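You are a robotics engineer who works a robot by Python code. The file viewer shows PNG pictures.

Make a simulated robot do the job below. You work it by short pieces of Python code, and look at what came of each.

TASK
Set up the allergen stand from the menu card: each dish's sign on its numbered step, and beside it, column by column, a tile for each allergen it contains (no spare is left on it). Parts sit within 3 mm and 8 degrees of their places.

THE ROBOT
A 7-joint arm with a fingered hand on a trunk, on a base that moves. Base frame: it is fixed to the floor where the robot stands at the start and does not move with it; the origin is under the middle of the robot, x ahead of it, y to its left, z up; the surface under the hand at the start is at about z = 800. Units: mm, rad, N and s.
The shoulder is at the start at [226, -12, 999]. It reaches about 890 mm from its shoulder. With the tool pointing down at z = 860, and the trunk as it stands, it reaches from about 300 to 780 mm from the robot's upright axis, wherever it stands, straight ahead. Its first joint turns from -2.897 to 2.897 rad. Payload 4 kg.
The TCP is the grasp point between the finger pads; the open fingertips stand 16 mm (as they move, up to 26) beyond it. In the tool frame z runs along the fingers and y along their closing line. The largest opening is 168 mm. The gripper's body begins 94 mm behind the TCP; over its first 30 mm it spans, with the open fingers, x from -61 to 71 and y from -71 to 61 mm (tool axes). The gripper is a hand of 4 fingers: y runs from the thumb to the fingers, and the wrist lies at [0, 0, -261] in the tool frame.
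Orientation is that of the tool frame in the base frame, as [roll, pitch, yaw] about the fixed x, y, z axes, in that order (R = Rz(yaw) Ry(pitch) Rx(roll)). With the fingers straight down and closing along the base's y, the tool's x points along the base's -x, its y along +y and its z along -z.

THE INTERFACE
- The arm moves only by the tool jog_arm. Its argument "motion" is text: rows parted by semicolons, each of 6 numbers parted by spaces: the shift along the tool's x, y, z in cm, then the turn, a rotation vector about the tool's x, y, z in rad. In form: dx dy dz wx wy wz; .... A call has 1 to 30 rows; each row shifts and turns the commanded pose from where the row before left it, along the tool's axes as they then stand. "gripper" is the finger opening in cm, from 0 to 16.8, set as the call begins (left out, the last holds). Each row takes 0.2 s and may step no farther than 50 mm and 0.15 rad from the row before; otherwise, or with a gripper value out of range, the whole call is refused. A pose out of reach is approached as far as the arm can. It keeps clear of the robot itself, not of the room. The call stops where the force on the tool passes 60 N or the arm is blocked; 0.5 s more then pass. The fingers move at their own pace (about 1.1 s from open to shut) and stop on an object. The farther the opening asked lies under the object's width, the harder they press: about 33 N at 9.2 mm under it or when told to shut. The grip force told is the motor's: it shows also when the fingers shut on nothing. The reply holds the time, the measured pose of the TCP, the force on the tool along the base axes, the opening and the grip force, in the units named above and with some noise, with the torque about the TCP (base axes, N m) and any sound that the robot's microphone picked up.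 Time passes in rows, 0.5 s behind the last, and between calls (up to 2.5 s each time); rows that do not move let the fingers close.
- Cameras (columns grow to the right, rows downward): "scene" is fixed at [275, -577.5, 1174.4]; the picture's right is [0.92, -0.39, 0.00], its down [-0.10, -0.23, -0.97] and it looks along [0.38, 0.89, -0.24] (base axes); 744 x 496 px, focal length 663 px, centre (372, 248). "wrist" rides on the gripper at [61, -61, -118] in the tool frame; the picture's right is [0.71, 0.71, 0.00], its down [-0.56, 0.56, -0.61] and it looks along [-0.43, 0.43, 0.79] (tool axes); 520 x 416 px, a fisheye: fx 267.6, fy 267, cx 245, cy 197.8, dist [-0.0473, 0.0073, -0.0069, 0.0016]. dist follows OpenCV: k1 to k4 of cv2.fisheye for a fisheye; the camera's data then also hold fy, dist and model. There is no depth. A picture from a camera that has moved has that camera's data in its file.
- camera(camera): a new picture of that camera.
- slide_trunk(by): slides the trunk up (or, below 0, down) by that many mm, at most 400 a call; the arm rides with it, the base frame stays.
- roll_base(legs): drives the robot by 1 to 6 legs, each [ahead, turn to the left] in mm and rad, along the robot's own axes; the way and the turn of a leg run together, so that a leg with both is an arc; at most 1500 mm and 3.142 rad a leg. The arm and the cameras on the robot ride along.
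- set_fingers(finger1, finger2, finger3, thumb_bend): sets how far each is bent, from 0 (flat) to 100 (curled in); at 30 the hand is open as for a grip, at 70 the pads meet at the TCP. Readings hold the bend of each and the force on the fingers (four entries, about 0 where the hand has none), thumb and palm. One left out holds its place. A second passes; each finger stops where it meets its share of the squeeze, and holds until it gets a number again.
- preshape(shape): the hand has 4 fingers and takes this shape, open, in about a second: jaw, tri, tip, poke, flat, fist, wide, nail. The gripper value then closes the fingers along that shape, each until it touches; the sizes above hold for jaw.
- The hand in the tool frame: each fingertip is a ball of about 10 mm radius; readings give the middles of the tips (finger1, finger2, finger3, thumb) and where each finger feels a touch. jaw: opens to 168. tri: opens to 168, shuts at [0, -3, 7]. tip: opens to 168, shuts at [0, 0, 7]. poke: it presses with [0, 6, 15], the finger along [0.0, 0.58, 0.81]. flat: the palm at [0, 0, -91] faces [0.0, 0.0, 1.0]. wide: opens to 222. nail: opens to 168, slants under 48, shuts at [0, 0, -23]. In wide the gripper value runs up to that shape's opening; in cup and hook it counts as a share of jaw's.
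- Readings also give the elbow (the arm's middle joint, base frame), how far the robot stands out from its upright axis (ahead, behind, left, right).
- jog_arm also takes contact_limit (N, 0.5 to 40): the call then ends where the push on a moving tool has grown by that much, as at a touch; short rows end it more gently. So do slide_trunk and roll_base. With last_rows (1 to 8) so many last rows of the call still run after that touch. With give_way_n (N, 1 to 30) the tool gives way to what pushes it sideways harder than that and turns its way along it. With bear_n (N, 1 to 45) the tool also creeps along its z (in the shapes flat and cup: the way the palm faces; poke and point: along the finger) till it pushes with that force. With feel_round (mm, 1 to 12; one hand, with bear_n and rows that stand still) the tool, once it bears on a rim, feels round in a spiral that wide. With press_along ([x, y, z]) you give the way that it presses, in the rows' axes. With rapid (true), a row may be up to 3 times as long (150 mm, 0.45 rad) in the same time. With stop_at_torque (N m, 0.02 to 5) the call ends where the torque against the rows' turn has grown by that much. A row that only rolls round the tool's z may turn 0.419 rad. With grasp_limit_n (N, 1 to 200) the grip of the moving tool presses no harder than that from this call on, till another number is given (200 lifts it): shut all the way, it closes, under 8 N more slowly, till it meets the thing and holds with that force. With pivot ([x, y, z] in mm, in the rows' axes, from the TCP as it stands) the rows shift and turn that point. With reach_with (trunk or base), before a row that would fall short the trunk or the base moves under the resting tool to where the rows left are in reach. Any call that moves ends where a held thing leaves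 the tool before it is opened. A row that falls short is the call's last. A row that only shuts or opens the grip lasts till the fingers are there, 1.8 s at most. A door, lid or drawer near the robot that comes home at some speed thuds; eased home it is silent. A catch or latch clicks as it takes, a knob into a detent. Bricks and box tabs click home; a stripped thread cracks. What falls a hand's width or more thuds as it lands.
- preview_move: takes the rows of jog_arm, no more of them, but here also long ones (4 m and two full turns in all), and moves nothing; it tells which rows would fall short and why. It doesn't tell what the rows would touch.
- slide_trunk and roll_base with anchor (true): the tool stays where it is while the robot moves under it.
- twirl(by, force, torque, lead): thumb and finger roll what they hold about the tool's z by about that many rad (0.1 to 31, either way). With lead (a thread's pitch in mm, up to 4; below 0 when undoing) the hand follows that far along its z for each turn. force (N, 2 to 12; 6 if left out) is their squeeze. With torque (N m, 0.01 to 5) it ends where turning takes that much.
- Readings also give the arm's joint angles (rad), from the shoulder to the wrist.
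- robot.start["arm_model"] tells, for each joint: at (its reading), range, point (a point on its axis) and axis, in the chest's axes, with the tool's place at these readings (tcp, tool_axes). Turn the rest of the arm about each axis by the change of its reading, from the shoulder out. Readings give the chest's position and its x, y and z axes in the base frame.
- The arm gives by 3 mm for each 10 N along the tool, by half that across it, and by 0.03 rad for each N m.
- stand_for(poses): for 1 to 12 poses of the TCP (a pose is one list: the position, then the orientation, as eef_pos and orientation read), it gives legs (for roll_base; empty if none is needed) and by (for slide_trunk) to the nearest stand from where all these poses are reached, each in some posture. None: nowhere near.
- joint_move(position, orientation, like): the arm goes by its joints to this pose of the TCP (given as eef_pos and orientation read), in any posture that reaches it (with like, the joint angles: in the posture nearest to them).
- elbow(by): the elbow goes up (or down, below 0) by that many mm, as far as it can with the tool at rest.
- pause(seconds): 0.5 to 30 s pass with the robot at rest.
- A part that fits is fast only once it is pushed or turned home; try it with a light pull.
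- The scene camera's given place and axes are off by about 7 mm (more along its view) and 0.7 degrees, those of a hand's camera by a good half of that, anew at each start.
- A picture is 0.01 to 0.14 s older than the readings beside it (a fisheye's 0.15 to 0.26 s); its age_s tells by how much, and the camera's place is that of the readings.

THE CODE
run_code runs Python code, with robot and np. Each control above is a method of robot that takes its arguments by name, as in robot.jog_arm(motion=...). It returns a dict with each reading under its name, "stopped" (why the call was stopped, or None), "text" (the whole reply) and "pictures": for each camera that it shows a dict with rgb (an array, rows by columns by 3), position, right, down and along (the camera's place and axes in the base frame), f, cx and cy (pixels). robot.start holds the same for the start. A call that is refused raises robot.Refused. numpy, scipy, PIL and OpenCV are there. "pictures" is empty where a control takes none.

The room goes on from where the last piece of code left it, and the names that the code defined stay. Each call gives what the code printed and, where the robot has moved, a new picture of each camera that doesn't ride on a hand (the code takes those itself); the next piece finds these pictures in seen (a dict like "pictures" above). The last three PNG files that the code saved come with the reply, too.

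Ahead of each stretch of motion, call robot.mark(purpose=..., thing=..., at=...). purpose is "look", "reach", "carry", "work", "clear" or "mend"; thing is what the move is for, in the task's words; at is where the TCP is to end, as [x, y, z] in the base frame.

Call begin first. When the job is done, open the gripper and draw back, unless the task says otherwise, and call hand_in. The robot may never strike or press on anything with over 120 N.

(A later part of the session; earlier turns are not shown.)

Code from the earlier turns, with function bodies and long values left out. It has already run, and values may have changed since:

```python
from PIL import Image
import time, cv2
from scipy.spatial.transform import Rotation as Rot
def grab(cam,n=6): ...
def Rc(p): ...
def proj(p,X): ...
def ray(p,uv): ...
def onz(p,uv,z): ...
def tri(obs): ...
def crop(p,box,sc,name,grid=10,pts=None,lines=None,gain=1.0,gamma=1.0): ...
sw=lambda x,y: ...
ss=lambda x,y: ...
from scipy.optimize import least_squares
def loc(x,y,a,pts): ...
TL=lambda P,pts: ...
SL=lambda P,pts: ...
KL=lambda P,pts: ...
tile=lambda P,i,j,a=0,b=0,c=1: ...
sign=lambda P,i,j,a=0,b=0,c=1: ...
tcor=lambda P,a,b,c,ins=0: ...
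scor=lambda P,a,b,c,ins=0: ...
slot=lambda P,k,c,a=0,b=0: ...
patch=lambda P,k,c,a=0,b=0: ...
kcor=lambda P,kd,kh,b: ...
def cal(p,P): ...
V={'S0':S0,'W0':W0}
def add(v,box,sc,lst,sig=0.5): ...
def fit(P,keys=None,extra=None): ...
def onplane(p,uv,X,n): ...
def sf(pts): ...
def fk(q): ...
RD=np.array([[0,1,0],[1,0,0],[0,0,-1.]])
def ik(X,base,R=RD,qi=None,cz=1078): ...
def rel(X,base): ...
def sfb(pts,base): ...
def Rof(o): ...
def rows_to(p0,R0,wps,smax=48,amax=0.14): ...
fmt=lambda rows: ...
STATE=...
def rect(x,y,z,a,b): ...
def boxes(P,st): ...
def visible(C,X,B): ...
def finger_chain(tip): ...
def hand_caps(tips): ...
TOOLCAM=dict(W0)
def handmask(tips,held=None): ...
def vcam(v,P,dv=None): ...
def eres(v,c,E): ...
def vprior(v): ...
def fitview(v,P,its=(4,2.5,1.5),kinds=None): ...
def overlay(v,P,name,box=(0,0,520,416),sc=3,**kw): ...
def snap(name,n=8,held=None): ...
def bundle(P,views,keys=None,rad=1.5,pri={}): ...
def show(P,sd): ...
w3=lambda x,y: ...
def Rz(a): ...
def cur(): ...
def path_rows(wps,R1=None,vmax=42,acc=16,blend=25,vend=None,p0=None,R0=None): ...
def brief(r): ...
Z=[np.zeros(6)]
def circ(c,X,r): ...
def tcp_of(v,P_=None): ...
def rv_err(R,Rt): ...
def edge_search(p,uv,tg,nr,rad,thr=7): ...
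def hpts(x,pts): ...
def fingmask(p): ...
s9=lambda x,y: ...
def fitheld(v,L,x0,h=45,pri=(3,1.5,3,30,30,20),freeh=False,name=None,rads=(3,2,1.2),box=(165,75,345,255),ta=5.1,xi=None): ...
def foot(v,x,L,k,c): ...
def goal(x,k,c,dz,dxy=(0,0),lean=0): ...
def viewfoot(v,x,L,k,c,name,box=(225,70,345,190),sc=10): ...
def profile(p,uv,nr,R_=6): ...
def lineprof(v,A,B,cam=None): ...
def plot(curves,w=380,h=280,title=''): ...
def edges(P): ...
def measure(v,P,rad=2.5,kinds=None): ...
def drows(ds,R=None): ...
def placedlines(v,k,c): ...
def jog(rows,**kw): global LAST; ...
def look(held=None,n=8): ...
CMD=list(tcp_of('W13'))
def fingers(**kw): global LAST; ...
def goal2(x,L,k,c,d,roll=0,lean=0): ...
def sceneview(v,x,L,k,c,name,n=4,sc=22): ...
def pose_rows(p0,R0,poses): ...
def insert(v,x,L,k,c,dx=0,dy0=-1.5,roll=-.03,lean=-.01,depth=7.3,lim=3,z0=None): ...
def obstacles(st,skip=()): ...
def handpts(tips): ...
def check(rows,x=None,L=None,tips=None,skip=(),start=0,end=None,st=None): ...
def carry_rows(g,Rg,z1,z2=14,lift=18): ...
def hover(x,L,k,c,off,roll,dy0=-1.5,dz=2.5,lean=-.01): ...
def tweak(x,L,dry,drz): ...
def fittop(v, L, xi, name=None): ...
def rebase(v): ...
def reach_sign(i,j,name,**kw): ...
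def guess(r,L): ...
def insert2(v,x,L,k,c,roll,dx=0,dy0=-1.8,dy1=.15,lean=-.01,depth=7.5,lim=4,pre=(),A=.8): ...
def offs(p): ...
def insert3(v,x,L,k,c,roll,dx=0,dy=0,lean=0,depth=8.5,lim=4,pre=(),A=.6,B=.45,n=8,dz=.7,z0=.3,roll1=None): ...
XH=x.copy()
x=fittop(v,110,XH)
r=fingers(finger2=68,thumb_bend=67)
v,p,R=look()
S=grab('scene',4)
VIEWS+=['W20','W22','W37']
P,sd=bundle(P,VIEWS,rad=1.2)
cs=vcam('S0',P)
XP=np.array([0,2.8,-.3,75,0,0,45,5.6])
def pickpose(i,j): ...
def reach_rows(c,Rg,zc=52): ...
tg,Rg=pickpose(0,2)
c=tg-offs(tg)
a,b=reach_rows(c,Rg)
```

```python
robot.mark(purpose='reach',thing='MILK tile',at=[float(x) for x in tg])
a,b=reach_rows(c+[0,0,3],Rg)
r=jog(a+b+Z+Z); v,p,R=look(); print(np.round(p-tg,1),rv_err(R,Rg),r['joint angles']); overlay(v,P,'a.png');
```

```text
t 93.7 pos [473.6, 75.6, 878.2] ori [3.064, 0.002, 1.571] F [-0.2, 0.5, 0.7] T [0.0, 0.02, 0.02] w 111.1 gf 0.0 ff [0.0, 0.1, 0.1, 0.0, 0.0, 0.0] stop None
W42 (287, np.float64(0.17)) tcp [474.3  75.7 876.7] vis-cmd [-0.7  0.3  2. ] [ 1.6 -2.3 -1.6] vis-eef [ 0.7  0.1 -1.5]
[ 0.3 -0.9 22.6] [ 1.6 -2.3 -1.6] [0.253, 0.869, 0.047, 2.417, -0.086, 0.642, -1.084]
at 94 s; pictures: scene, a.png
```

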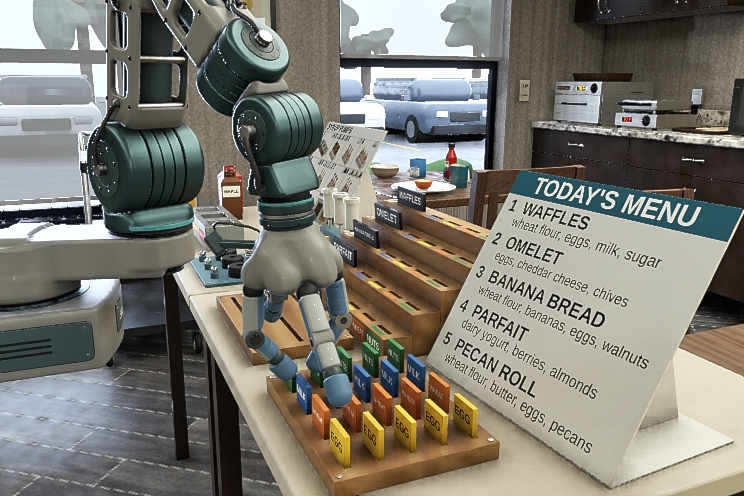

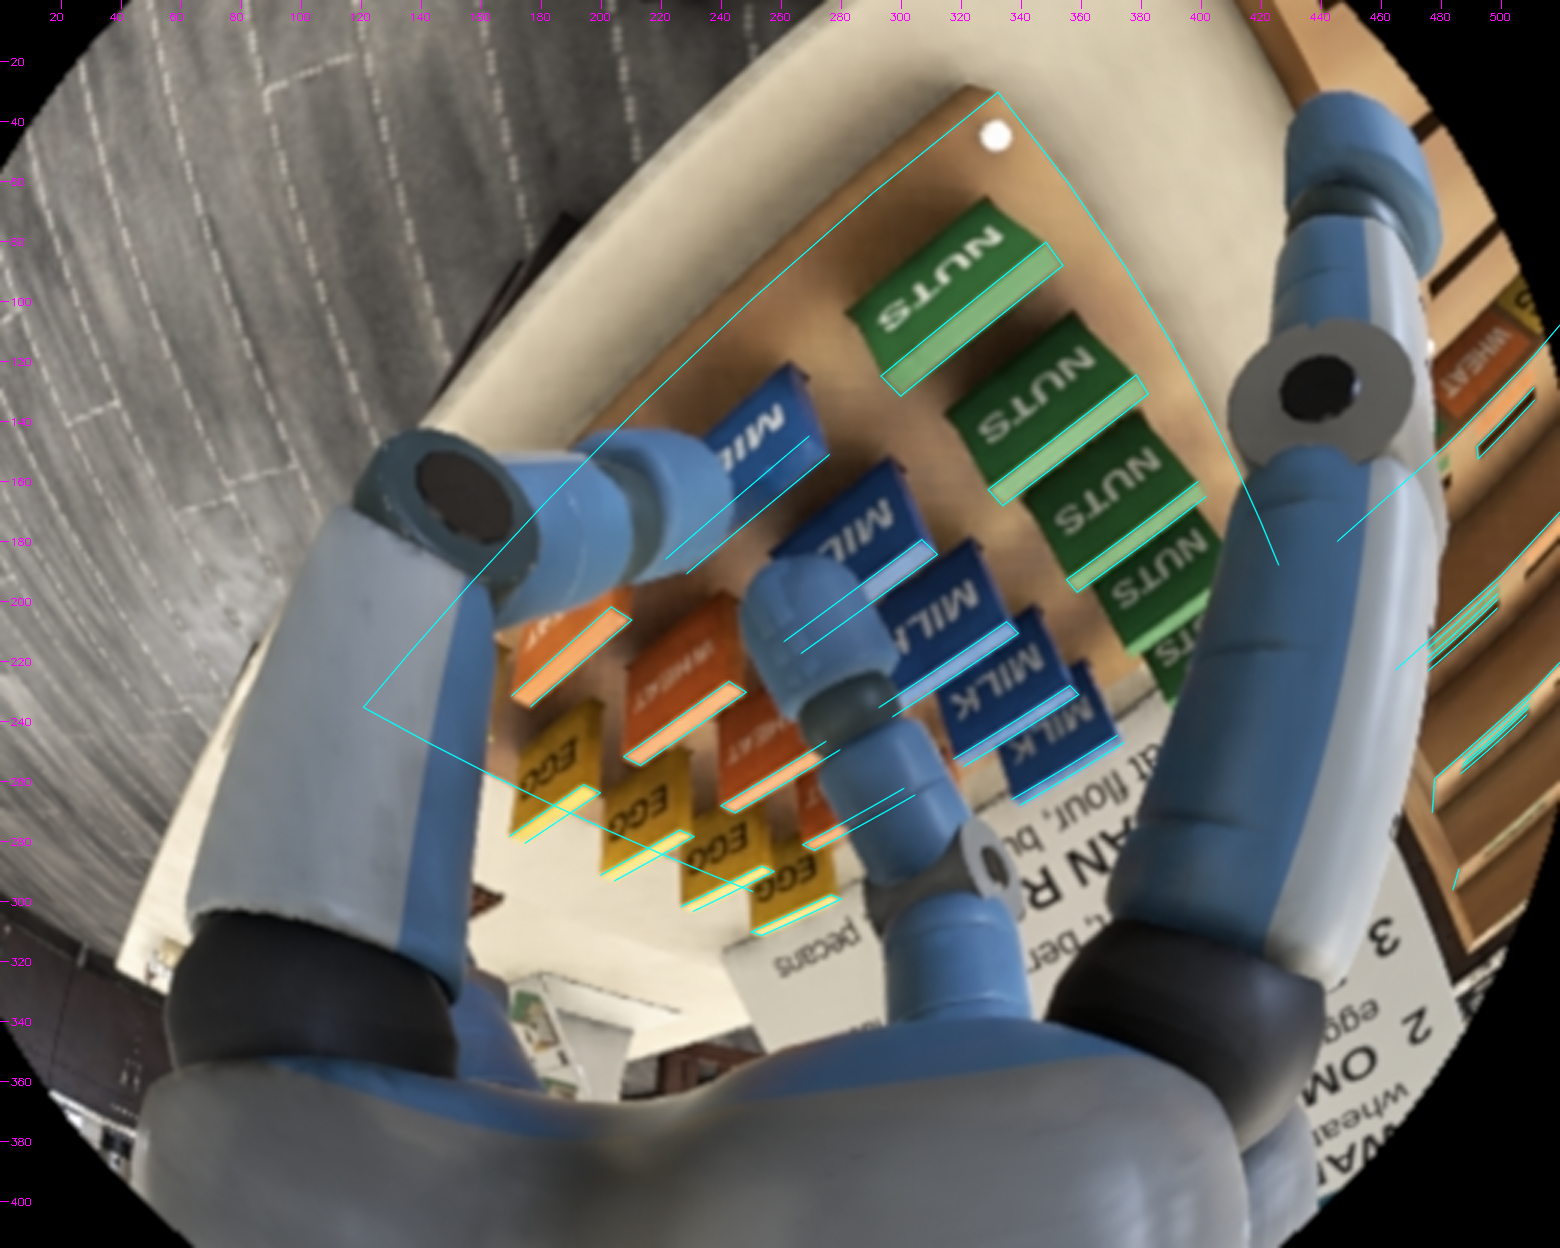

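```python
vp=v
r=jog(path_rows([tg],Rg,p0=p-[0,0,.6],R0=R,vmax=6,acc=6),contact_limit=2.5); print(r['finger forces'],r.get('touch'))
v,p,R=look(); print(np.round(p-tg,1)); overlay(v,P,'a.png',box=(160,90,360,290),sc=5)
S=grab('scene',4); crop(S,(240,320,380,440),8,'b.png');
if not r['stopped'] and max(r['finger forces'])<.8:
    r=fingers(finger2=74,thumb_bend=71.5); STATE['tiles'].discard((0,2))
    v,p,R=look(40); print(np.round(p-tg,1)); crop(V[v],(190,110,320,240),8,'c.png',grid=20,gamma=.7)
```

```text
t 95.1 pos [473.4, 76.7, 855.4] ori [3.067, 0.0, 1.571] F [0.2, 0.0, -0.6] T [0.01, 0.01, 0.01] w 111.1 gf 0.2 ff [0.0, 0.0, 0.0, 0.1, 0.0, 0.0] stop None
[0.0, 0.0, 0.0, 0.1, 0.0, 0.0] None
W43 (260, np.float64(0.21)) tcp [474.1  75.8 856.5] vis-cmd [-0.4 -0.5  3.9] [ 0.2 -5.1 -4.6] vis-eef [ 0.7 -0.9  1.1]
[ 0.2 -0.8  2.4]
t 96.4 pos [473.6, 76.5, 855.7] ori [3.067, 0.002, 1.571] F [0.1, 0.1, -0.1] T [0.01, 0.01, -0.02] w 110.1 gf 14.2 ff [0.0, 14.8, 0.1, 0.1, 14.8, 0.0] stop None
[5.0, 70.0, 5.0, 71.0] [[123.7, -0.2, -11.9], [-0.3, 10.6, 6.1], [-124.0, -0.8, -10.8], [0.1, -7.7, 6.4]] [None, [-0.1, 5.3, 5.0], None, [0.7, -1.4, 6.3]]
W44 (238, np.float64(0.21)) tcp [473.5  75.9 855.5] vis-cmd [-1.1 -0.4  2.8] [-0.4 -3.  -5. ] vis-eef [-0.1 -0.6 -0.2]
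[-0.5 -0.7  1.4]
at 96 s; pictures: scene, a.png, b.png, c.png
```

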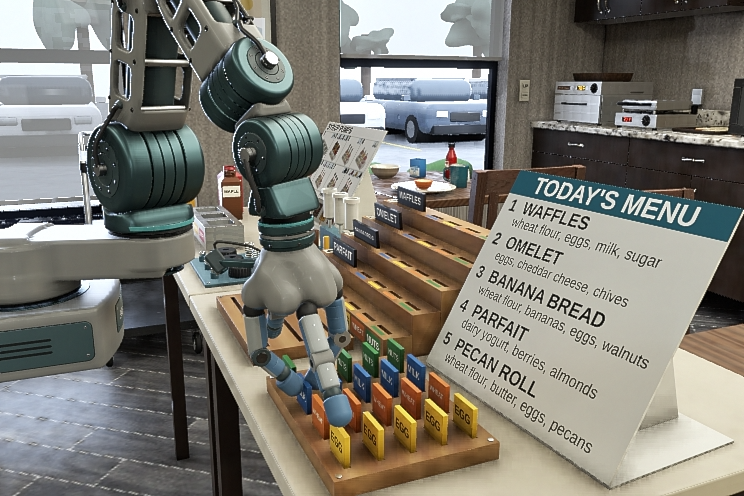

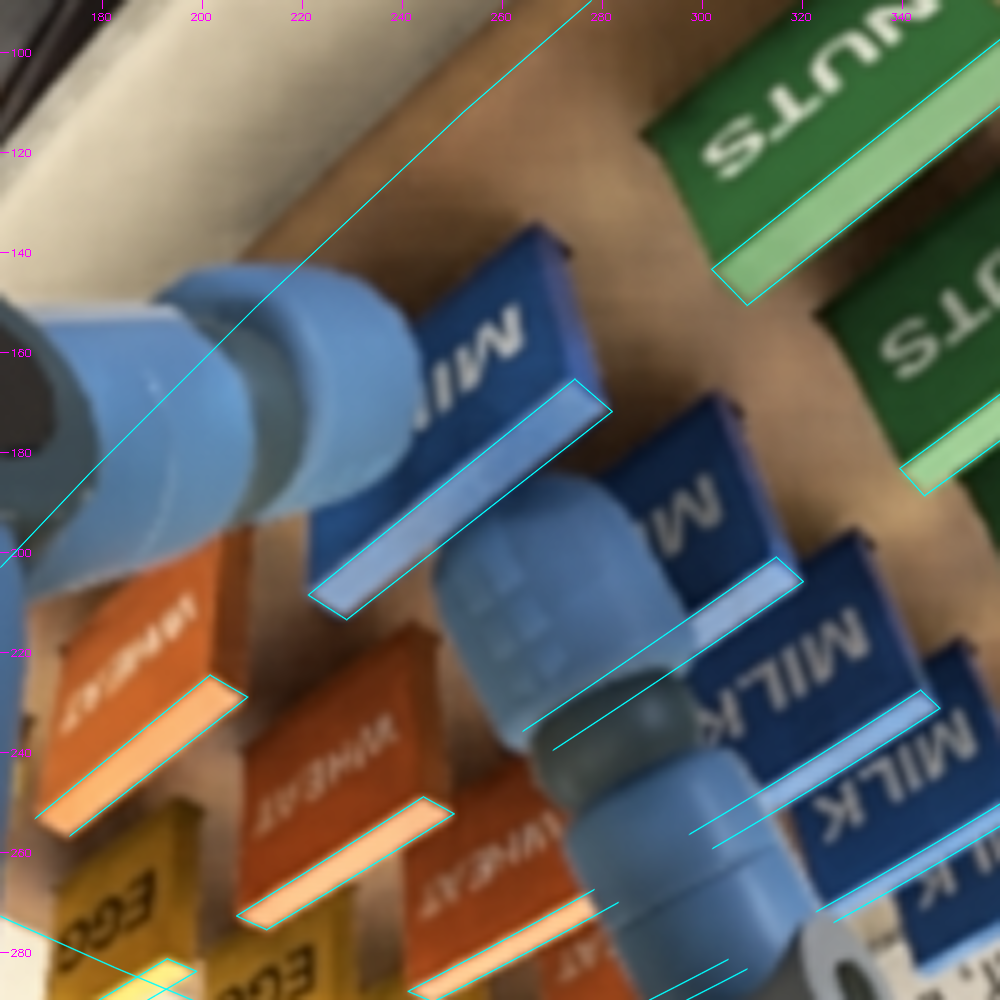

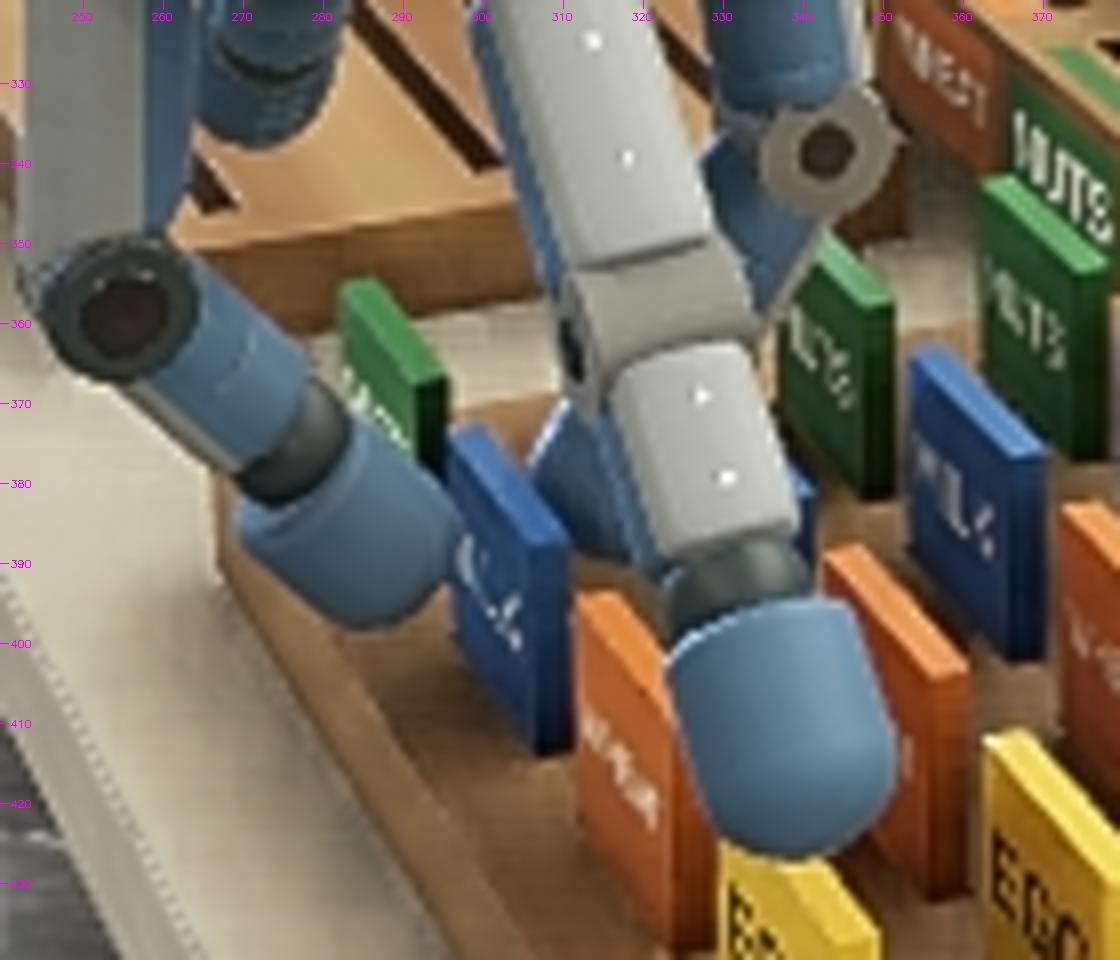

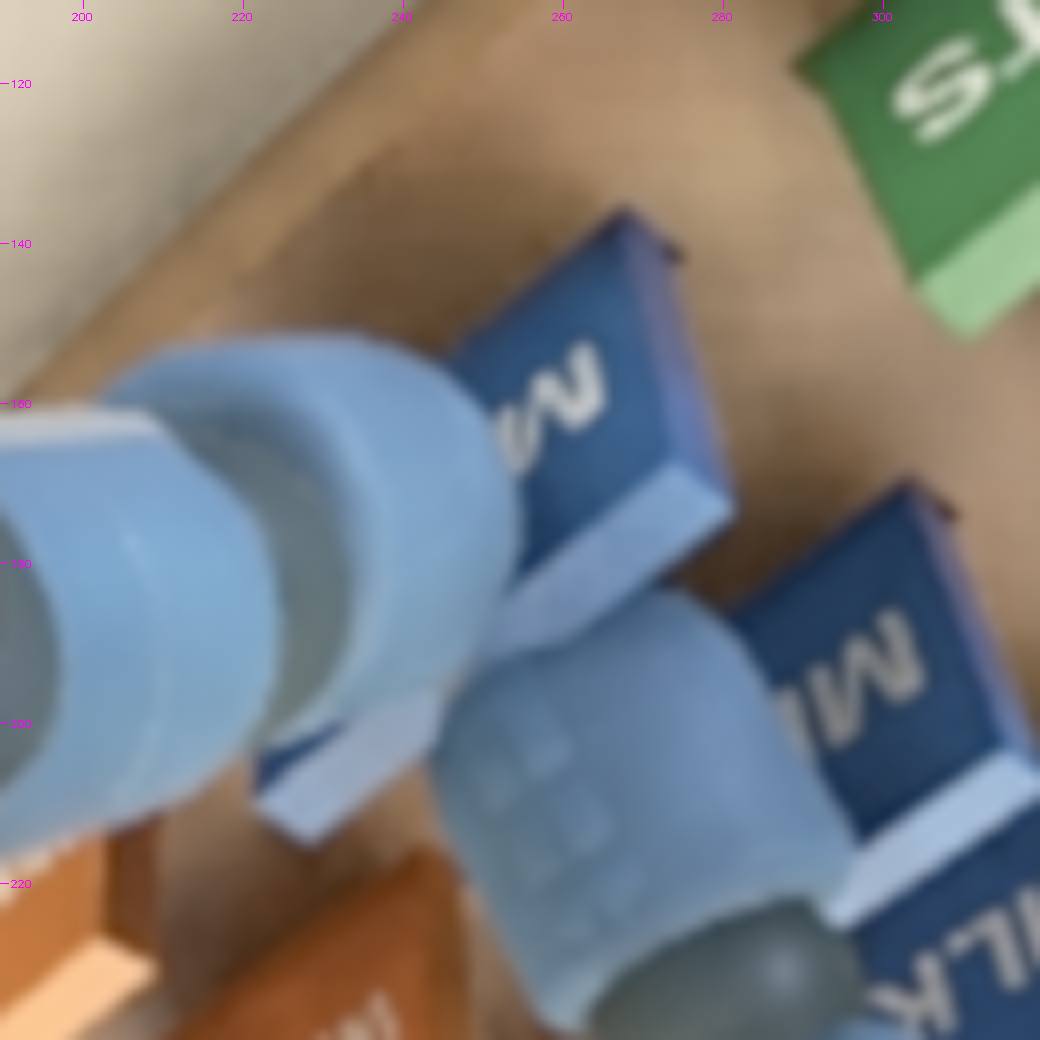

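```python
def goal3(x,k,c,d,roll,lean=0,side=-1,L=40):
    Rg=Rz(P['ka'])@Rot.from_euler('xy',[roll,lean]).as_matrix()@RD@Rot.from_rotvec(x[3:6]/1000).as_matrix().T
    return slot(P,k,c)+Rz(P['ka'])@[d[0],side*L/2+d[1],d[2]]-Rg@hpts(x,[(side*L/2,0,45)])[0],Rg
def fingmask(p):
    ct=cal(TOOLCAM,P); t=np.array(p['tips']); m=np.zeros((416,520),np.uint8)
    d1=proj(ct,t[3])[0]-proj(ct,[0.5,-8.9,6.8])[0]; d2=proj(ct,t[1])[0]-proj(ct,[0.1,10.2,6.4])[0]
    A=np.array([(130,150),(235,149),(249,156),(257,170),(256,184),(247,199),(222,207),(175,222),(130,222)])+d1
    B=np.array([(239,204),(248,191),(262,184),(273,179),(282,186),(298,212),(275,245),(250,240)])+d2
    cv2.fillPoly(m,[A.round().astype(np.int32),B.round().astype(np.int32)],1); return m>0
def fittile(v,x0,pri=(2,1.5,1.2,40,15,8),rads=(3.5,2.5,1.5,1.2),name=None,hvis=45,xi=None):
    p=V[v]; ct=cal(TOOLCAM,P); a=20; u=2.85; t=2.9; h=45
    Sg=np.array([((-a,-u,0),(a,-u,0)),((-a,u,0),(a,u,0)),((a,-u,0),(a,u,0)),((-a,-u,0),(-a,u,0)),((-a,-t,0),(-a,-t,min(hvis,20))),((a,-t,0),(a,-t,hvis)),((a,t,0),(a,t,hvis))]+([((-a,-t,h),(a,-t,h)),((a,-t,h),(a,t,h))] if hvis==45 else []),float)
    x=(x0 if xi is None else xi)[:6].copy(); fm=fingmask(p); pt=lambda x,ei,sv:proj(ct,hpts(x,Sg[ei,0]*(1-sv)+Sg[ei,1]*sv))
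    for rad in rads:
        ei=[];sv=[]
        for n,e in enumerate(Sg):
            uv=proj(ct,hpts(x,e)); Lp=np.linalg.norm(uv[1]-uv[0]); m=int(max(1,(Lp-4)//(2 if Lp>20 else .8)))
            for s in ([.5] if m==1 else np.linspace(2.5/Lp,1-2.5/Lp,m)): ei.append(n); sv.append(s)
        ei=np.array(ei); sv=np.array(sv)[:,None]; uv=pt(x,ei,sv); tg=pt(x,ei,sv+.01)-uv; tg/=np.linalg.norm(tg,axis=1)[:,None]; nr=np.c_[-tg[:,1],tg[:,0]]
        off,good,w=edge_search(p,uv,tg,nr,rad,4); good&=~fm[uv[:,1].round().astype(int),uv[:,0].round().astype(int)]; w=np.maximum(w,.5)*np.where((ei==5)|(ei==6),.6,1)
        ei,sv,m,nr,w=ei[good],sv[good],(uv+off[:,None]*nr)[good],nr[good],w[good]
        o=least_squares(lambda y:np.r_[((pt(y,ei,sv)-m)*nr).sum(1)*w/.45,(y-x0[:6])/np.array(pri)],x,loss='soft_l1',f_scale=.8,x_scale=[1,1,1,10,10,10]); x=o.x
    rr=((pt(x,ei,sv)-m)*nr).sum(1)
    if name: return np.r_[x,45,5.7],[(n,int((ei==n).sum()),round(float(rr[ei==n].mean()),2)) for n in range(9) if (ei==n).any()],[proj(ct,hpts(x,np.linspace(*e,6))) for e in Sg],m
    return np.r_[x,45,5.7]
def tileview(v,x,k,c,Ls,m,name,sc=7):
    E,N=edges(P); cv=vcam(v,P); box=(205,112,305,225); Ls=list(Ls)+[proj(cv,np.linspace(*e,8)) for e,n in zip(E,N) if n==('slot',k,c)]
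    A=crop(V[v],box,sc,name,grid=20,gamma=.7); B=crop(V[v],box,sc,name,grid=20,gamma=.7,lines=Ls,pts=m); Image.fromarray(np.hstack([A,B])).save(name)
def rackheld(v,i,j):
    p,R=tcp_of(v); Rt=Rz(P['ta'])@RD; x0=np.r_[R.T@(tile(P,i,j)+[0,0,.7]-p),1000*Rot.from_matrix(R.T@Rt).as_rotvec()]
    return x0,fittile(v,x0,pri=(.7,1.5,.7,30,8,6),hvis=28)
x0,XH=rackheld(v,0,2); print(np.round(x0,1).tolist(),np.round(XH,1).tolist())
ROLL=.07
g,Rg=goal3(XH,0,3,(0,1.0,6),ROLL)
def carry_tile(g,Rg,z1,z2=30):
    p,R=CMD; a=path_rows([p+[0,0,18]],R,p0=p,R0=R,vmax=10,acc=7)
    b=path_rows([[p[0],p[1],z1],g+[0,0,z2],g+[0,0,7]],Rg,p0=p+[0,0,18],R0=R,blend=[30,20],vmax=46)
    return a,b,path_rows([g],Rg,p0=g+[0,0,7],R0=Rg,vmax=4,acc=6)
a,b,d=carry_tile(g-offs(g)-[0,0,.8],Rg,930); print(len(a+b+d),check(a+b,XH,40,start=len(a)+1))
robot.mark(purpose='carry',thing='MILK tile',at=[float(q) for q in goal3(XH,0,3,(0,0,-8),0)[0]])
r=jog(a+b+d+Z+Z); print(r['fingertips'])
v,p,R=look(40)
x,info,Ls,m=fittile(v,XH,name=1); print(np.round(x,2).tolist(),info); print(np.round(foot(v,x,40,0,3),2).tolist())
tileview(v,x,0,3,Ls,m,'a.png'); S=sceneview(v,x,40,0,3,'b.png',sc=18)
```

```text
[0.7, 3.2, 0.4, 75.7, 2.1, -3.3] [0.5, 2.3, 1.0, 60.6, 5.5, -5.0, 45.0, 5.7]
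17 {('held', 'x'): (12.4, 14, 'box', [650, 396, 820]), ('f2', 'x'): (20.1, 14, 'box', [695, 396, 835])}
t 100.4 pos [643.0, 398.3, 889.4] ori [3.087, -0.061, 1.565] F [-0.5, 0.1, -0.8] T [-0.02, 0.03, 0.02] w 110.0 gf 14.9 ff [0.0, 14.6, 0.1, 0.1, 14.6, 0.0] stop None
[[123.7, -0.2, -11.9], [-0.3, 10.6, 6.1], [-124.0, -0.8, -10.8], [0.5, -7.1, 5.6]]
W45 (275, np.float64(0.21)) tcp [642.3 399.9 889.2] vis-cmd [-1.  -0.9  0.9] [-2.7  1.7 -3.8] vis-eef [-0.7  1.6 -0.2]
[-0.21, 3.52, 0.99, 74.6, 1.94, 0.49, 45.0, 5.7] [(0, 9, 0.07), (1, 12, -0.08), (2, 6, -0.54), (3, 6, 0.03), (5, 18, 0.24), (6, 19, -0.18), (7, 16, -0.05), (8, 5, 0.05)]
[[-0.85, -20.86, 5.5], [-0.47, 19.05, 8.05], [0.03, -3.78, 51.68]]
at 100 s; pictures: scene, a.png, b.png
```

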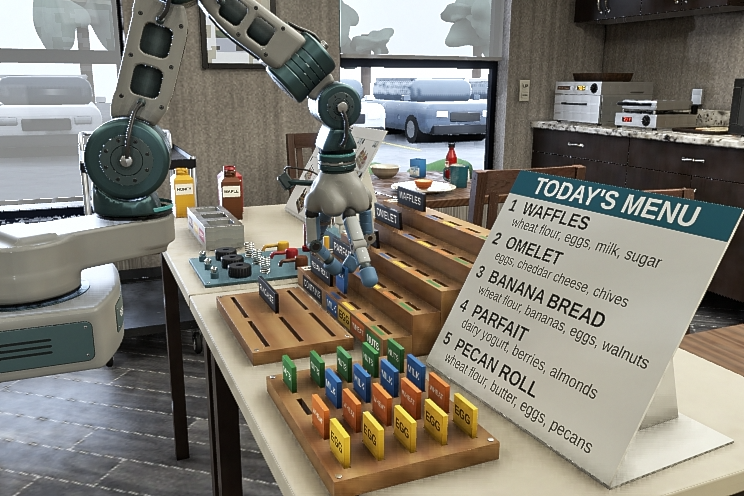

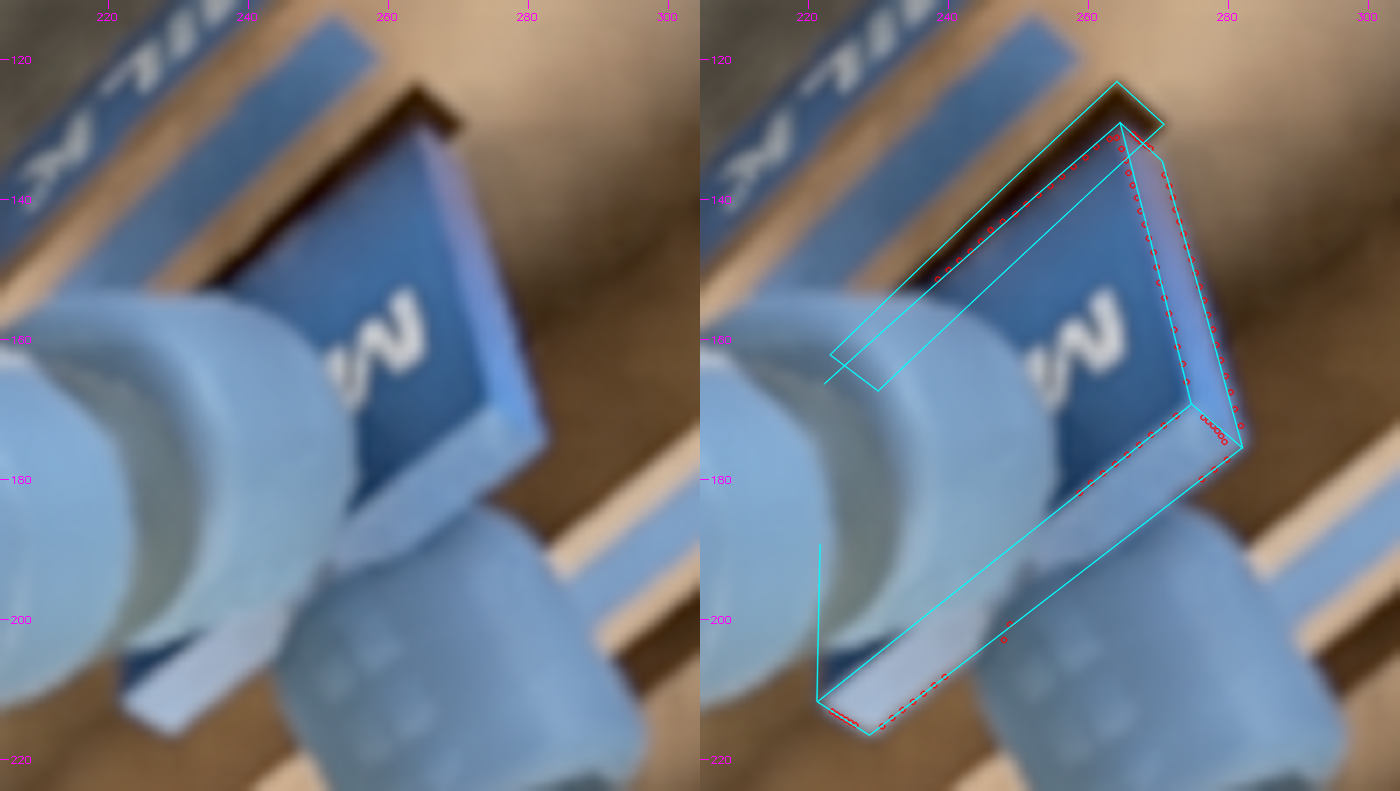

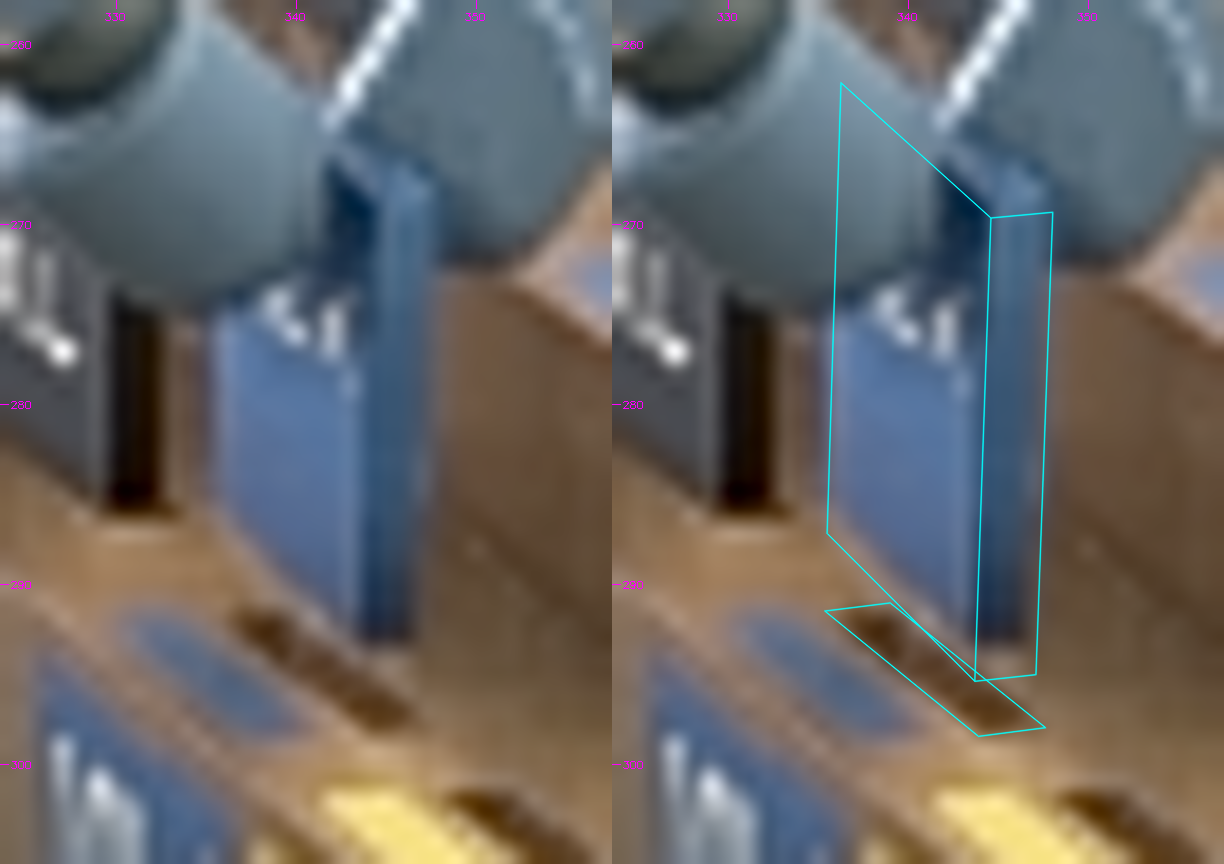

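```python
def fitboth(v,S,x0,pri=(2,1.5,1.5,40,15,8),hpri=(44.5,.05),xi=None,ws=1.0,rads=(3.5,2.5,1.5,1.2)):
    p=V[v]; ct=cal(TOOLCAM,P); cs=vcam('S0',P); pw,Rw=tcp_of(v); a=20; at=19.75; u=2.8; t=2.9
    def segs(h): return np.array([((-a,-u,0),(a,-u,0)),((-a,u,0),(a,u,0)),((at,-u,0),(at,u,0)),((-at,-u,0),(-at,u,0)),((-a,-t,0),(-a,-t,20)),((a,-t,0),(a,-t,h)),((a,t,0),(a,t,h)),((-a,-t,h),(a,-t,h)),((a,-t,h),(a,t,h)),
        ((-a,-3,14),(-a,-3,h)),((-a,3,18),(-a,3,h)),((-a,-3,h),(-a,3,h)),((-a,-3,h),(a,-3,h)),((a,-3,22),(a,-3,h))],float)
    def pt(x,ei,sv):
        Sg=segs(x[6]); X=hpts(x,Sg[ei,0]*(1-sv)+Sg[ei,1]*sv); return np.where((ei<9)[:,None],proj(ct,X),proj(cs,pw+X@Rw.T))
    x=np.r_[(x0 if xi is None else xi)[:6],hpri[0]]; fm=fingmask(p); NS=14
    for it,rad in enumerate(rads):
        ei=[];sv=[]
        for n in range(NS):
            uv=pt(x,np.array([n,n]),np.array([[0.],[1.]])); Lp=np.linalg.norm(uv[1]-uv[0])
            if n<9: m=int(max(1,(Lp-4)//(2 if Lp>20 else .8))); ss=[.5] if m==1 else np.linspace(2.5/Lp,1-2.5/Lp,m)
            else: ss=[.4,.5,.6] if n==11 else np.linspace(.15,.85,6)
            for s in ss: ei.append(n); sv.append(s)
        ei=np.array(ei); sv=np.array(sv)[:,None]; uv=pt(x,ei,sv); tg=pt(x,ei,sv+.01)-uv; tg/=np.linalg.norm(tg,axis=1)[:,None]; nr=np.c_[-tg[:,1],tg[:,0]]
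        A=ei<9; o1,g1,w1=edge_search(p,uv[A],tg[A],nr[A],rad,4); g1&=~fm[uv[A,1].round().astype(int),uv[A,0].round().astype(int)]
        w1=np.maximum(w1,.5)*np.where((ei[A]==5)|(ei[A]==6),.6,1)/.45
        o2,g2,w2=edge_search(S,uv[~A],tg[~A],nr[~A],[1.5,2.2,1.5,1.0][it],5); w2=ws*np.maximum(w2,.5)/.35*(it>0)*np.where(ei[~A]==11,1.4,1)
        off=np.r_[o1,o2]; good=np.r_[g1,g2]; w=np.r_[w1,w2]
        ei,sv,m,nr,w=ei[good],sv[good],(uv+off[:,None]*nr)[good],nr[good],w[good]
        o=least_squares(lambda y:np.r_[((pt(y,ei,sv)-m)*nr).sum(1)*w,(y[:6]-x0[:6])/np.array(pri),(y[6]-hpri[0])/hpri[1]],x,loss='soft_l1',f_scale=.8,x_scale=[1,1,1,10,10,10,1]); x=o.x
    rr=((pt(x,ei,sv)-m)*nr).sum(1); sv6=np.linspace(0,1,6)[:,None]
    info=[(n,int((ei==n).sum()),round(float(rr[ei==n].mean()),2)) for n in range(NS) if (ei==n).any()]
    return np.r_[x,5.7],info,([pt(x,np.full(6,n),sv6) for n in range(9)],m[ei<9]),([pt(x,np.full(6,n),sv6) for n in range(9,NS)],m[ei>=9])
def bothview(v,S,k,c,dw,ds,name):
    E,N=edges(P); cv=vcam(v,P); cs=vcam('S0',P); sl=[e for e,n in zip(E,N) if n==('slot',k,c)]
    A=crop(V[v],(205,112,305,225),6,name,grid=20,gamma=.7,lines=dw[0]+[proj(cv,np.linspace(*e,8)) for e in sl],pts=dw[1])
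    u=proj(cs,slot(P,k,c))[0].astype(int); box=(u[0]-14,u[1]-38,u[0]+14,u[1]+7)
    B=crop(S,box,15,name,gamma=.7); C=crop(S,box,15,name,gamma=.7,lines=ds[0]+[proj(cs,e) for e in sl],pts=ds[1])
    Image.fromarray(np.hstack([A[:675],B,C])).save(name)
for hp in [(45,2),(45,.05),(44.5,.05)]:
    x,info,dw,ds=fitboth(v,S,XH,hpri=hp); print(np.round(x,2).tolist(),info); print(np.round(foot(v,x,40,0,3),2).tolist())
bothview(v,S,0,3,dw,ds,'a.png')
```

```text
[0.26, 2.99, 0.01, 83.2, 3.88, -4.03, 43.29, 5.7] [(0, 10, 0.09), (1, 12, -0.1), (2, 6, -0.26), (3, 5, -0.04), (5, 18, 0.21), (6, 19, -0.1), (7, 15, 0.22), (8, 5, 0.31), (9, 6, 0.07), (10, 6, 0.28), (11, 3, 0.13), (12, 6, -0.39), (13, 6, 0.41)]
[[-1.69, -20.48, 8.16], [-1.49, 19.43, 10.78], [-0.55, -3.37, 52.65]]
[0.32, 2.84, -0.22, 68.65, -4.59, 2.92, 44.99, 5.7] [(0, 10, 0.04), (1, 11, -0.03), (2, 6, -0.36), (3, 5, 0.26), (5, 18, 0.34), (6, 19, -0.06), (7, 15, -0.04), (8, 5, 0.09), (9, 6, -0.02), (10, 6, 0.13), (11, 3, 0.91), (12, 6, 0.08), (13, 6, 0.13)]
[[-1.38, -20.7, 6.82], [-0.9, 19.24, 9.11], [-0.71, -3.32, 52.88]]
[0.31, 2.88, -0.17, 72.68, -2.17, 0.82, 44.49, 5.7] [(0, 10, 0.05), (1, 12, -0.1), (2, 6, -0.34), (3, 5, 0.18), (5, 18, 0.31), (6, 19, -0.06), (7, 15, 0.04), (8, 5, 0.14), (9, 6, 0.01), (10, 6, 0.17), (11, 3, 0.67), (12, 6, -0.08), (13, 6, 0.22)]
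[[-1.47, -20.62, 7.23], [-1.07, 19.3, 9.62], [-0.67, -3.32, 52.83]]
at 100 s; pictures: a.png
```

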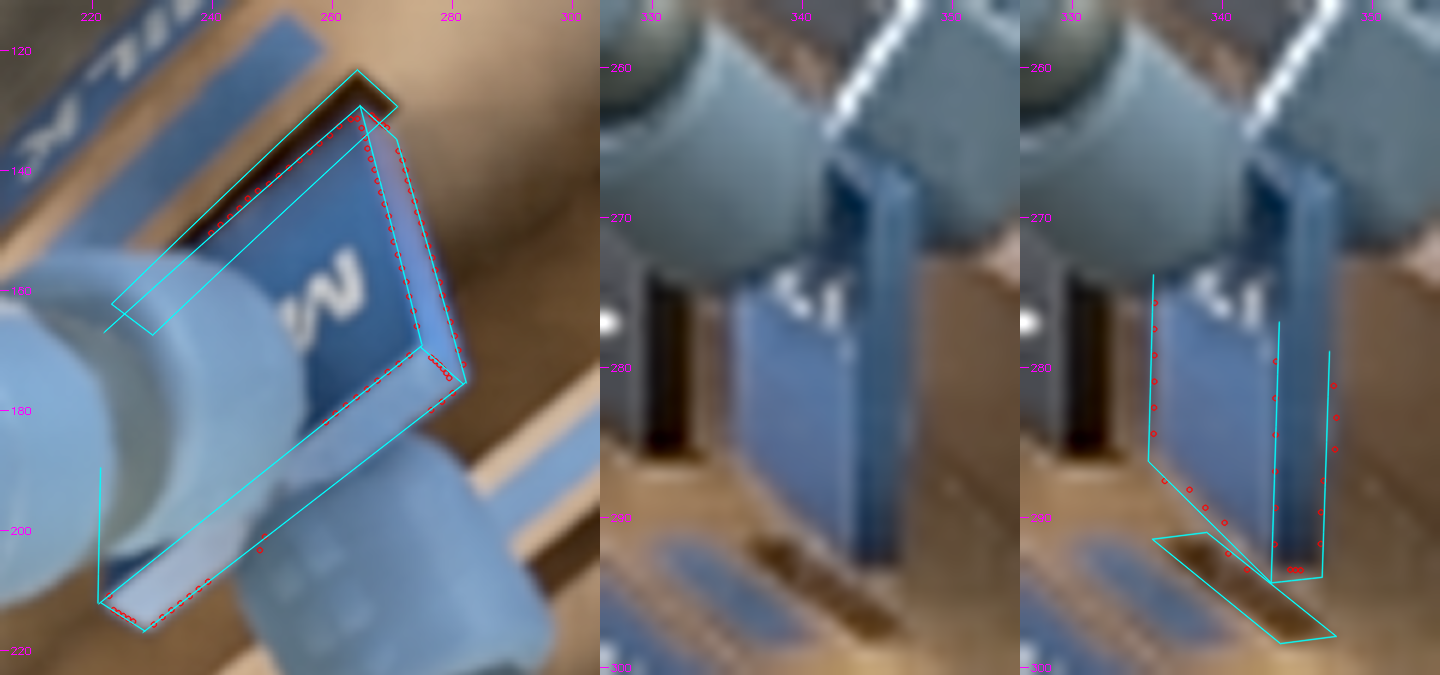

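```python
import inspect
bothview(v,S,0,3,dw,ds,'a.png'); print(x, foot(v,x,40,0,3))
```

```text
[ 0.31255448  2.87704305 -0.16818088 72.68136625 -2.16838946  0.82019026
 44.49062314  5.7       ] [[ -1.47260352 -20.62402853   7.2260254 ]
 [ -1.0746809   19.30255621   9.61547907]
 [ -0.67136162  -3.32431229  52.82748785]]
at 100 s; pictures: a.png
```

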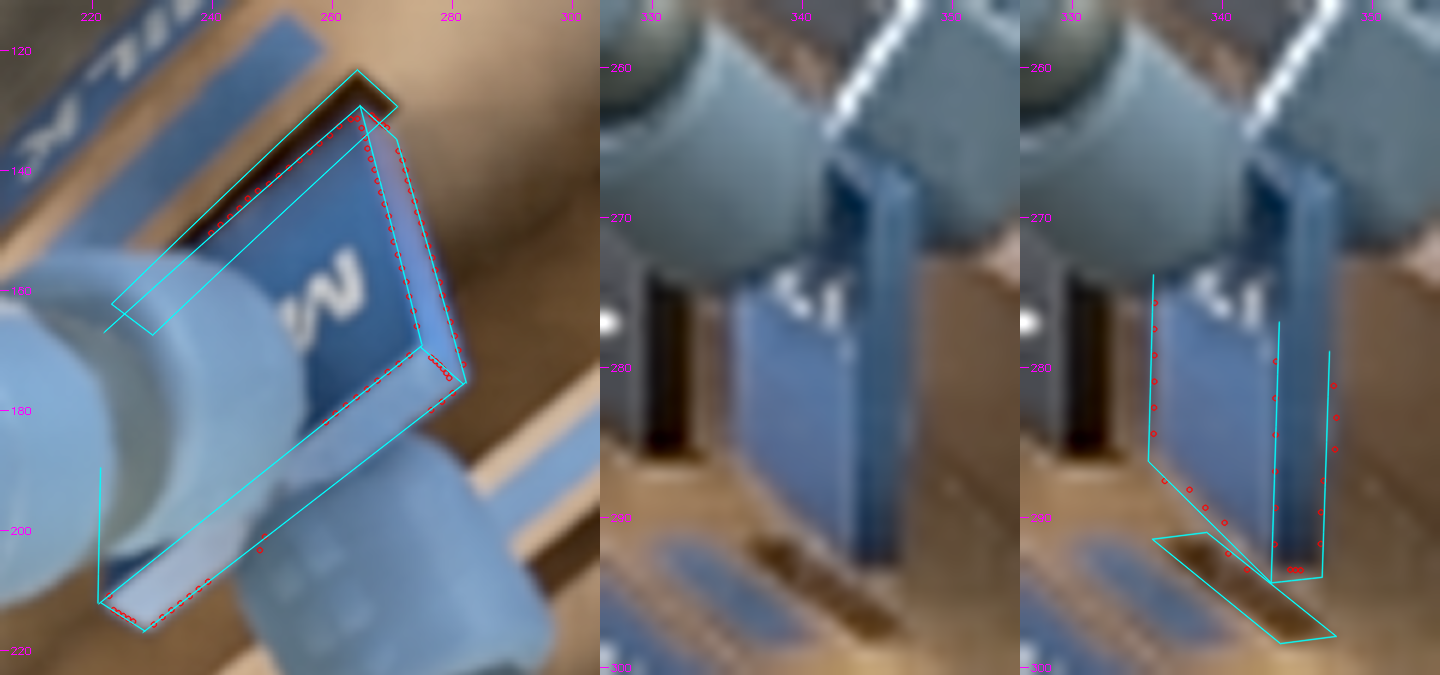

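```python
def goalT(x,k,c,d,roll,lean=0):
    Rg=Rz(P['ka'])@Rot.from_euler('xy',[roll,lean]).as_matrix()@RD@Rot.from_rotvec(x[3:6]/1000).as_matrix().T
    return slot(P,k,c)+Rz(P['ka'])@[d[0],-20+d[1],d[2]]-Rg@hpts(x,[(-20,0,x[6])])[0],Rg
def seqT(dx=0,dy=0,z0=3.5,depth=8.5,A=.6,roll=ROLL,r1=.035):
    s=[((dx,dy+1.0,z0),roll)] if z0 else []
    s+=[((dx,dy+1.0,1.2),roll),((dx,dy+1.0,.2),roll),((dx+A,dy+1.0,-.5),roll),((dx,dy+.9,-1.0),roll),((dx-A,dy+.6,-1.5),roll),((dx,dy+.1,-2.1),roll),
        ((dx+A*.6,dy-.3,-2.8),roll),((dx,dy-.4,-3.5),roll),((dx-A*.6,dy-.2,-4.3),roll),((dx,dy,-6),(roll+r1)/2),((dx,dy,-depth),r1)]
    return s
def insertT(v,x,k,c,seq,lean=.005,lim=4):
    p,R=tcp_of(v)
    return jog(pose_rows(p,R,[goalT(x,k,c,d,ro,lean) for d,ro in seq]),contact_limit=lim)
k,c=0,3
g,_=goalT(x,k,c,(0,0,-8.5),.035)
robot.mark(purpose='carry',thing='MILK tile',at=g.round(0).tolist())
r=insertT(v,x,k,c,seqT())
v,p,R=look(40); S=grab('scene',4)
x1=fittile(v,x,hvis=30,name='q'); print(np.round(x1[0],1),x1[1]); xx=x1[0].copy(); xx[6]=44.5; print(foot(v,xx,40,k,c).round(1))
x2,info,dw,ds=fitboth(v,S,x); bothview(v,S,k,c,dw,ds,'a.png')
```

```text
t 103.2 pos [643.0, 400.7, 874.4] ori [3.073, -0.045, 1.576] F [0.2, -0.2, -0.4] T [-0.03, 0.0, 0.0] w 110.0 gf 14.7 ff [0.0, 14.4, 0.1, 0.0, 14.5, 0.0] stop None
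W46 (203, np.float64(0.23)) tcp [644.3 400.2 874.8] vis-cmd [ 0.1 -2.4  2.6] [11.7  0.8 -4.1] vis-eef [ 1.3 -0.5  0.4]
[4.000e-01 3.200e+00 1.000e-01 1.018e+02 9.600e+00 2.000e+00 4.500e+01
 5.700e+00] [(0, 10, -0.02), (1, 14, 0.03), (2, 5, -0.08), (3, 4, 0.03), (5, 13, 0.16), (6, 14, -0.02)]
[[  0.2 -20.2  -7.4]
 [  0.2  19.8  -5. ]
 [  1.7  -2.9  38.2]]
at 103 s; pictures: scene, a.png
```

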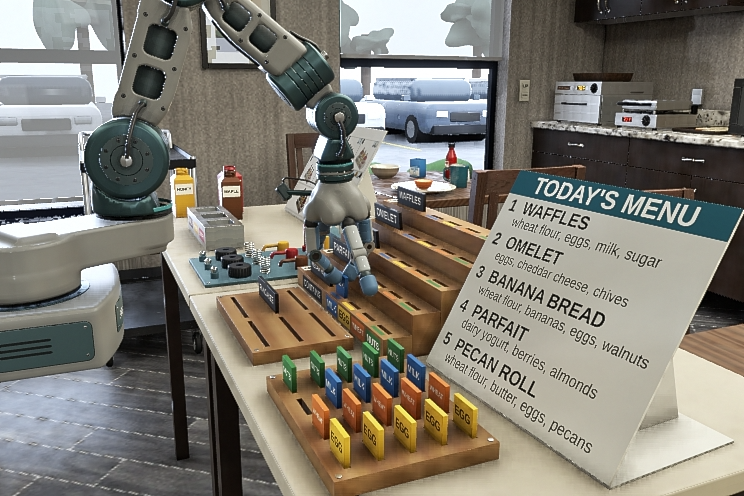

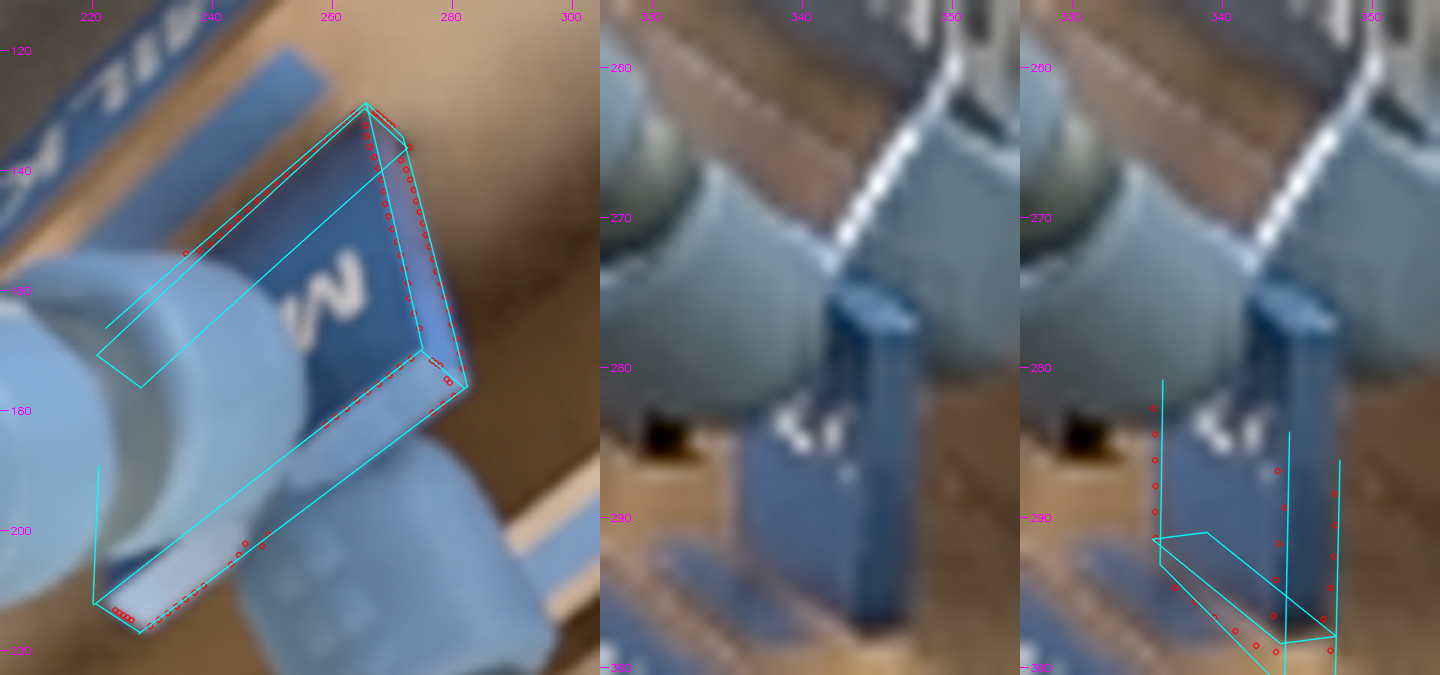

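```python
robot.mark(purpose='clear',thing='MILK tile',at=(CMD[0]+[0,0,12]).round(0).tolist())
fingers(finger2=68,thumb_bend=67)
STATE['placed'].add((0,3))
v,p,R=look(); 
def placedview(v,k,c,name):
    S=grab('scene',4); cs=vcam('S0',P)
    A=crop(V[v],(205,112,305,225),6,name,grid=20,gamma=.7,lines=placedlines(v,k,c))
    u=proj(cs,slot(P,k,c))[0].astype(int); box=(u[0]-14,u[1]-38,u[0]+14,u[1]+7)
    B=crop(S,box,15,name,gamma=.7,lines=placedlines(cs,k,c))
    Image.fromarray(np.hstack([A[:675],B])).save(name)
placedview(v,0,3,'a.png')
rebase(v)
tg,Rg=pickpose(1,2); c_=tg-offs(tg)
a,b=reach_rows(c_,Rg); print(len(a),len(b),check(a+b,start=2))
```

```text
t 104.2 pos [643.1, 400.3, 874.5] ori [3.073, -0.045, 1.574] F [-0.1, -0.3, 0.6] T [-0.03, -0.01, 0.0] w 111.7 gf 0.0 ff [0.0, 0.1, 0.0, 0.1, 0.0, 0.0] stop None
[5.0, 68.0, 5.0, 67.0] [[123.7, -0.2, -11.9], [-0.8, 14.7, 6.6], [-124.0, -0.8, -10.8], [0.7, -16.1, 7.3]] None
W47 (204, np.float64(0.21)) tcp [643.4 401.2 873.4] vis-cmd [-0.8 -1.4  1.3] [ 3.7 -0.2 -2.8] vis-eef [ 0.3  0.9 -1.1]
3 12 {('f2', 'x'): (0.4, 2, 'box', [646, 403, 853]), ('f1', 'x'): (19.1, 2, 'box', [645, 509, 853]), ('th', 'x'): (5.7, 2, 'box', [646, 403, 853]), ('f3', 'x'): (18.0, 14, 'box', [513, -39, 838])}
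at 104 s; pictures: scene, a.png
```

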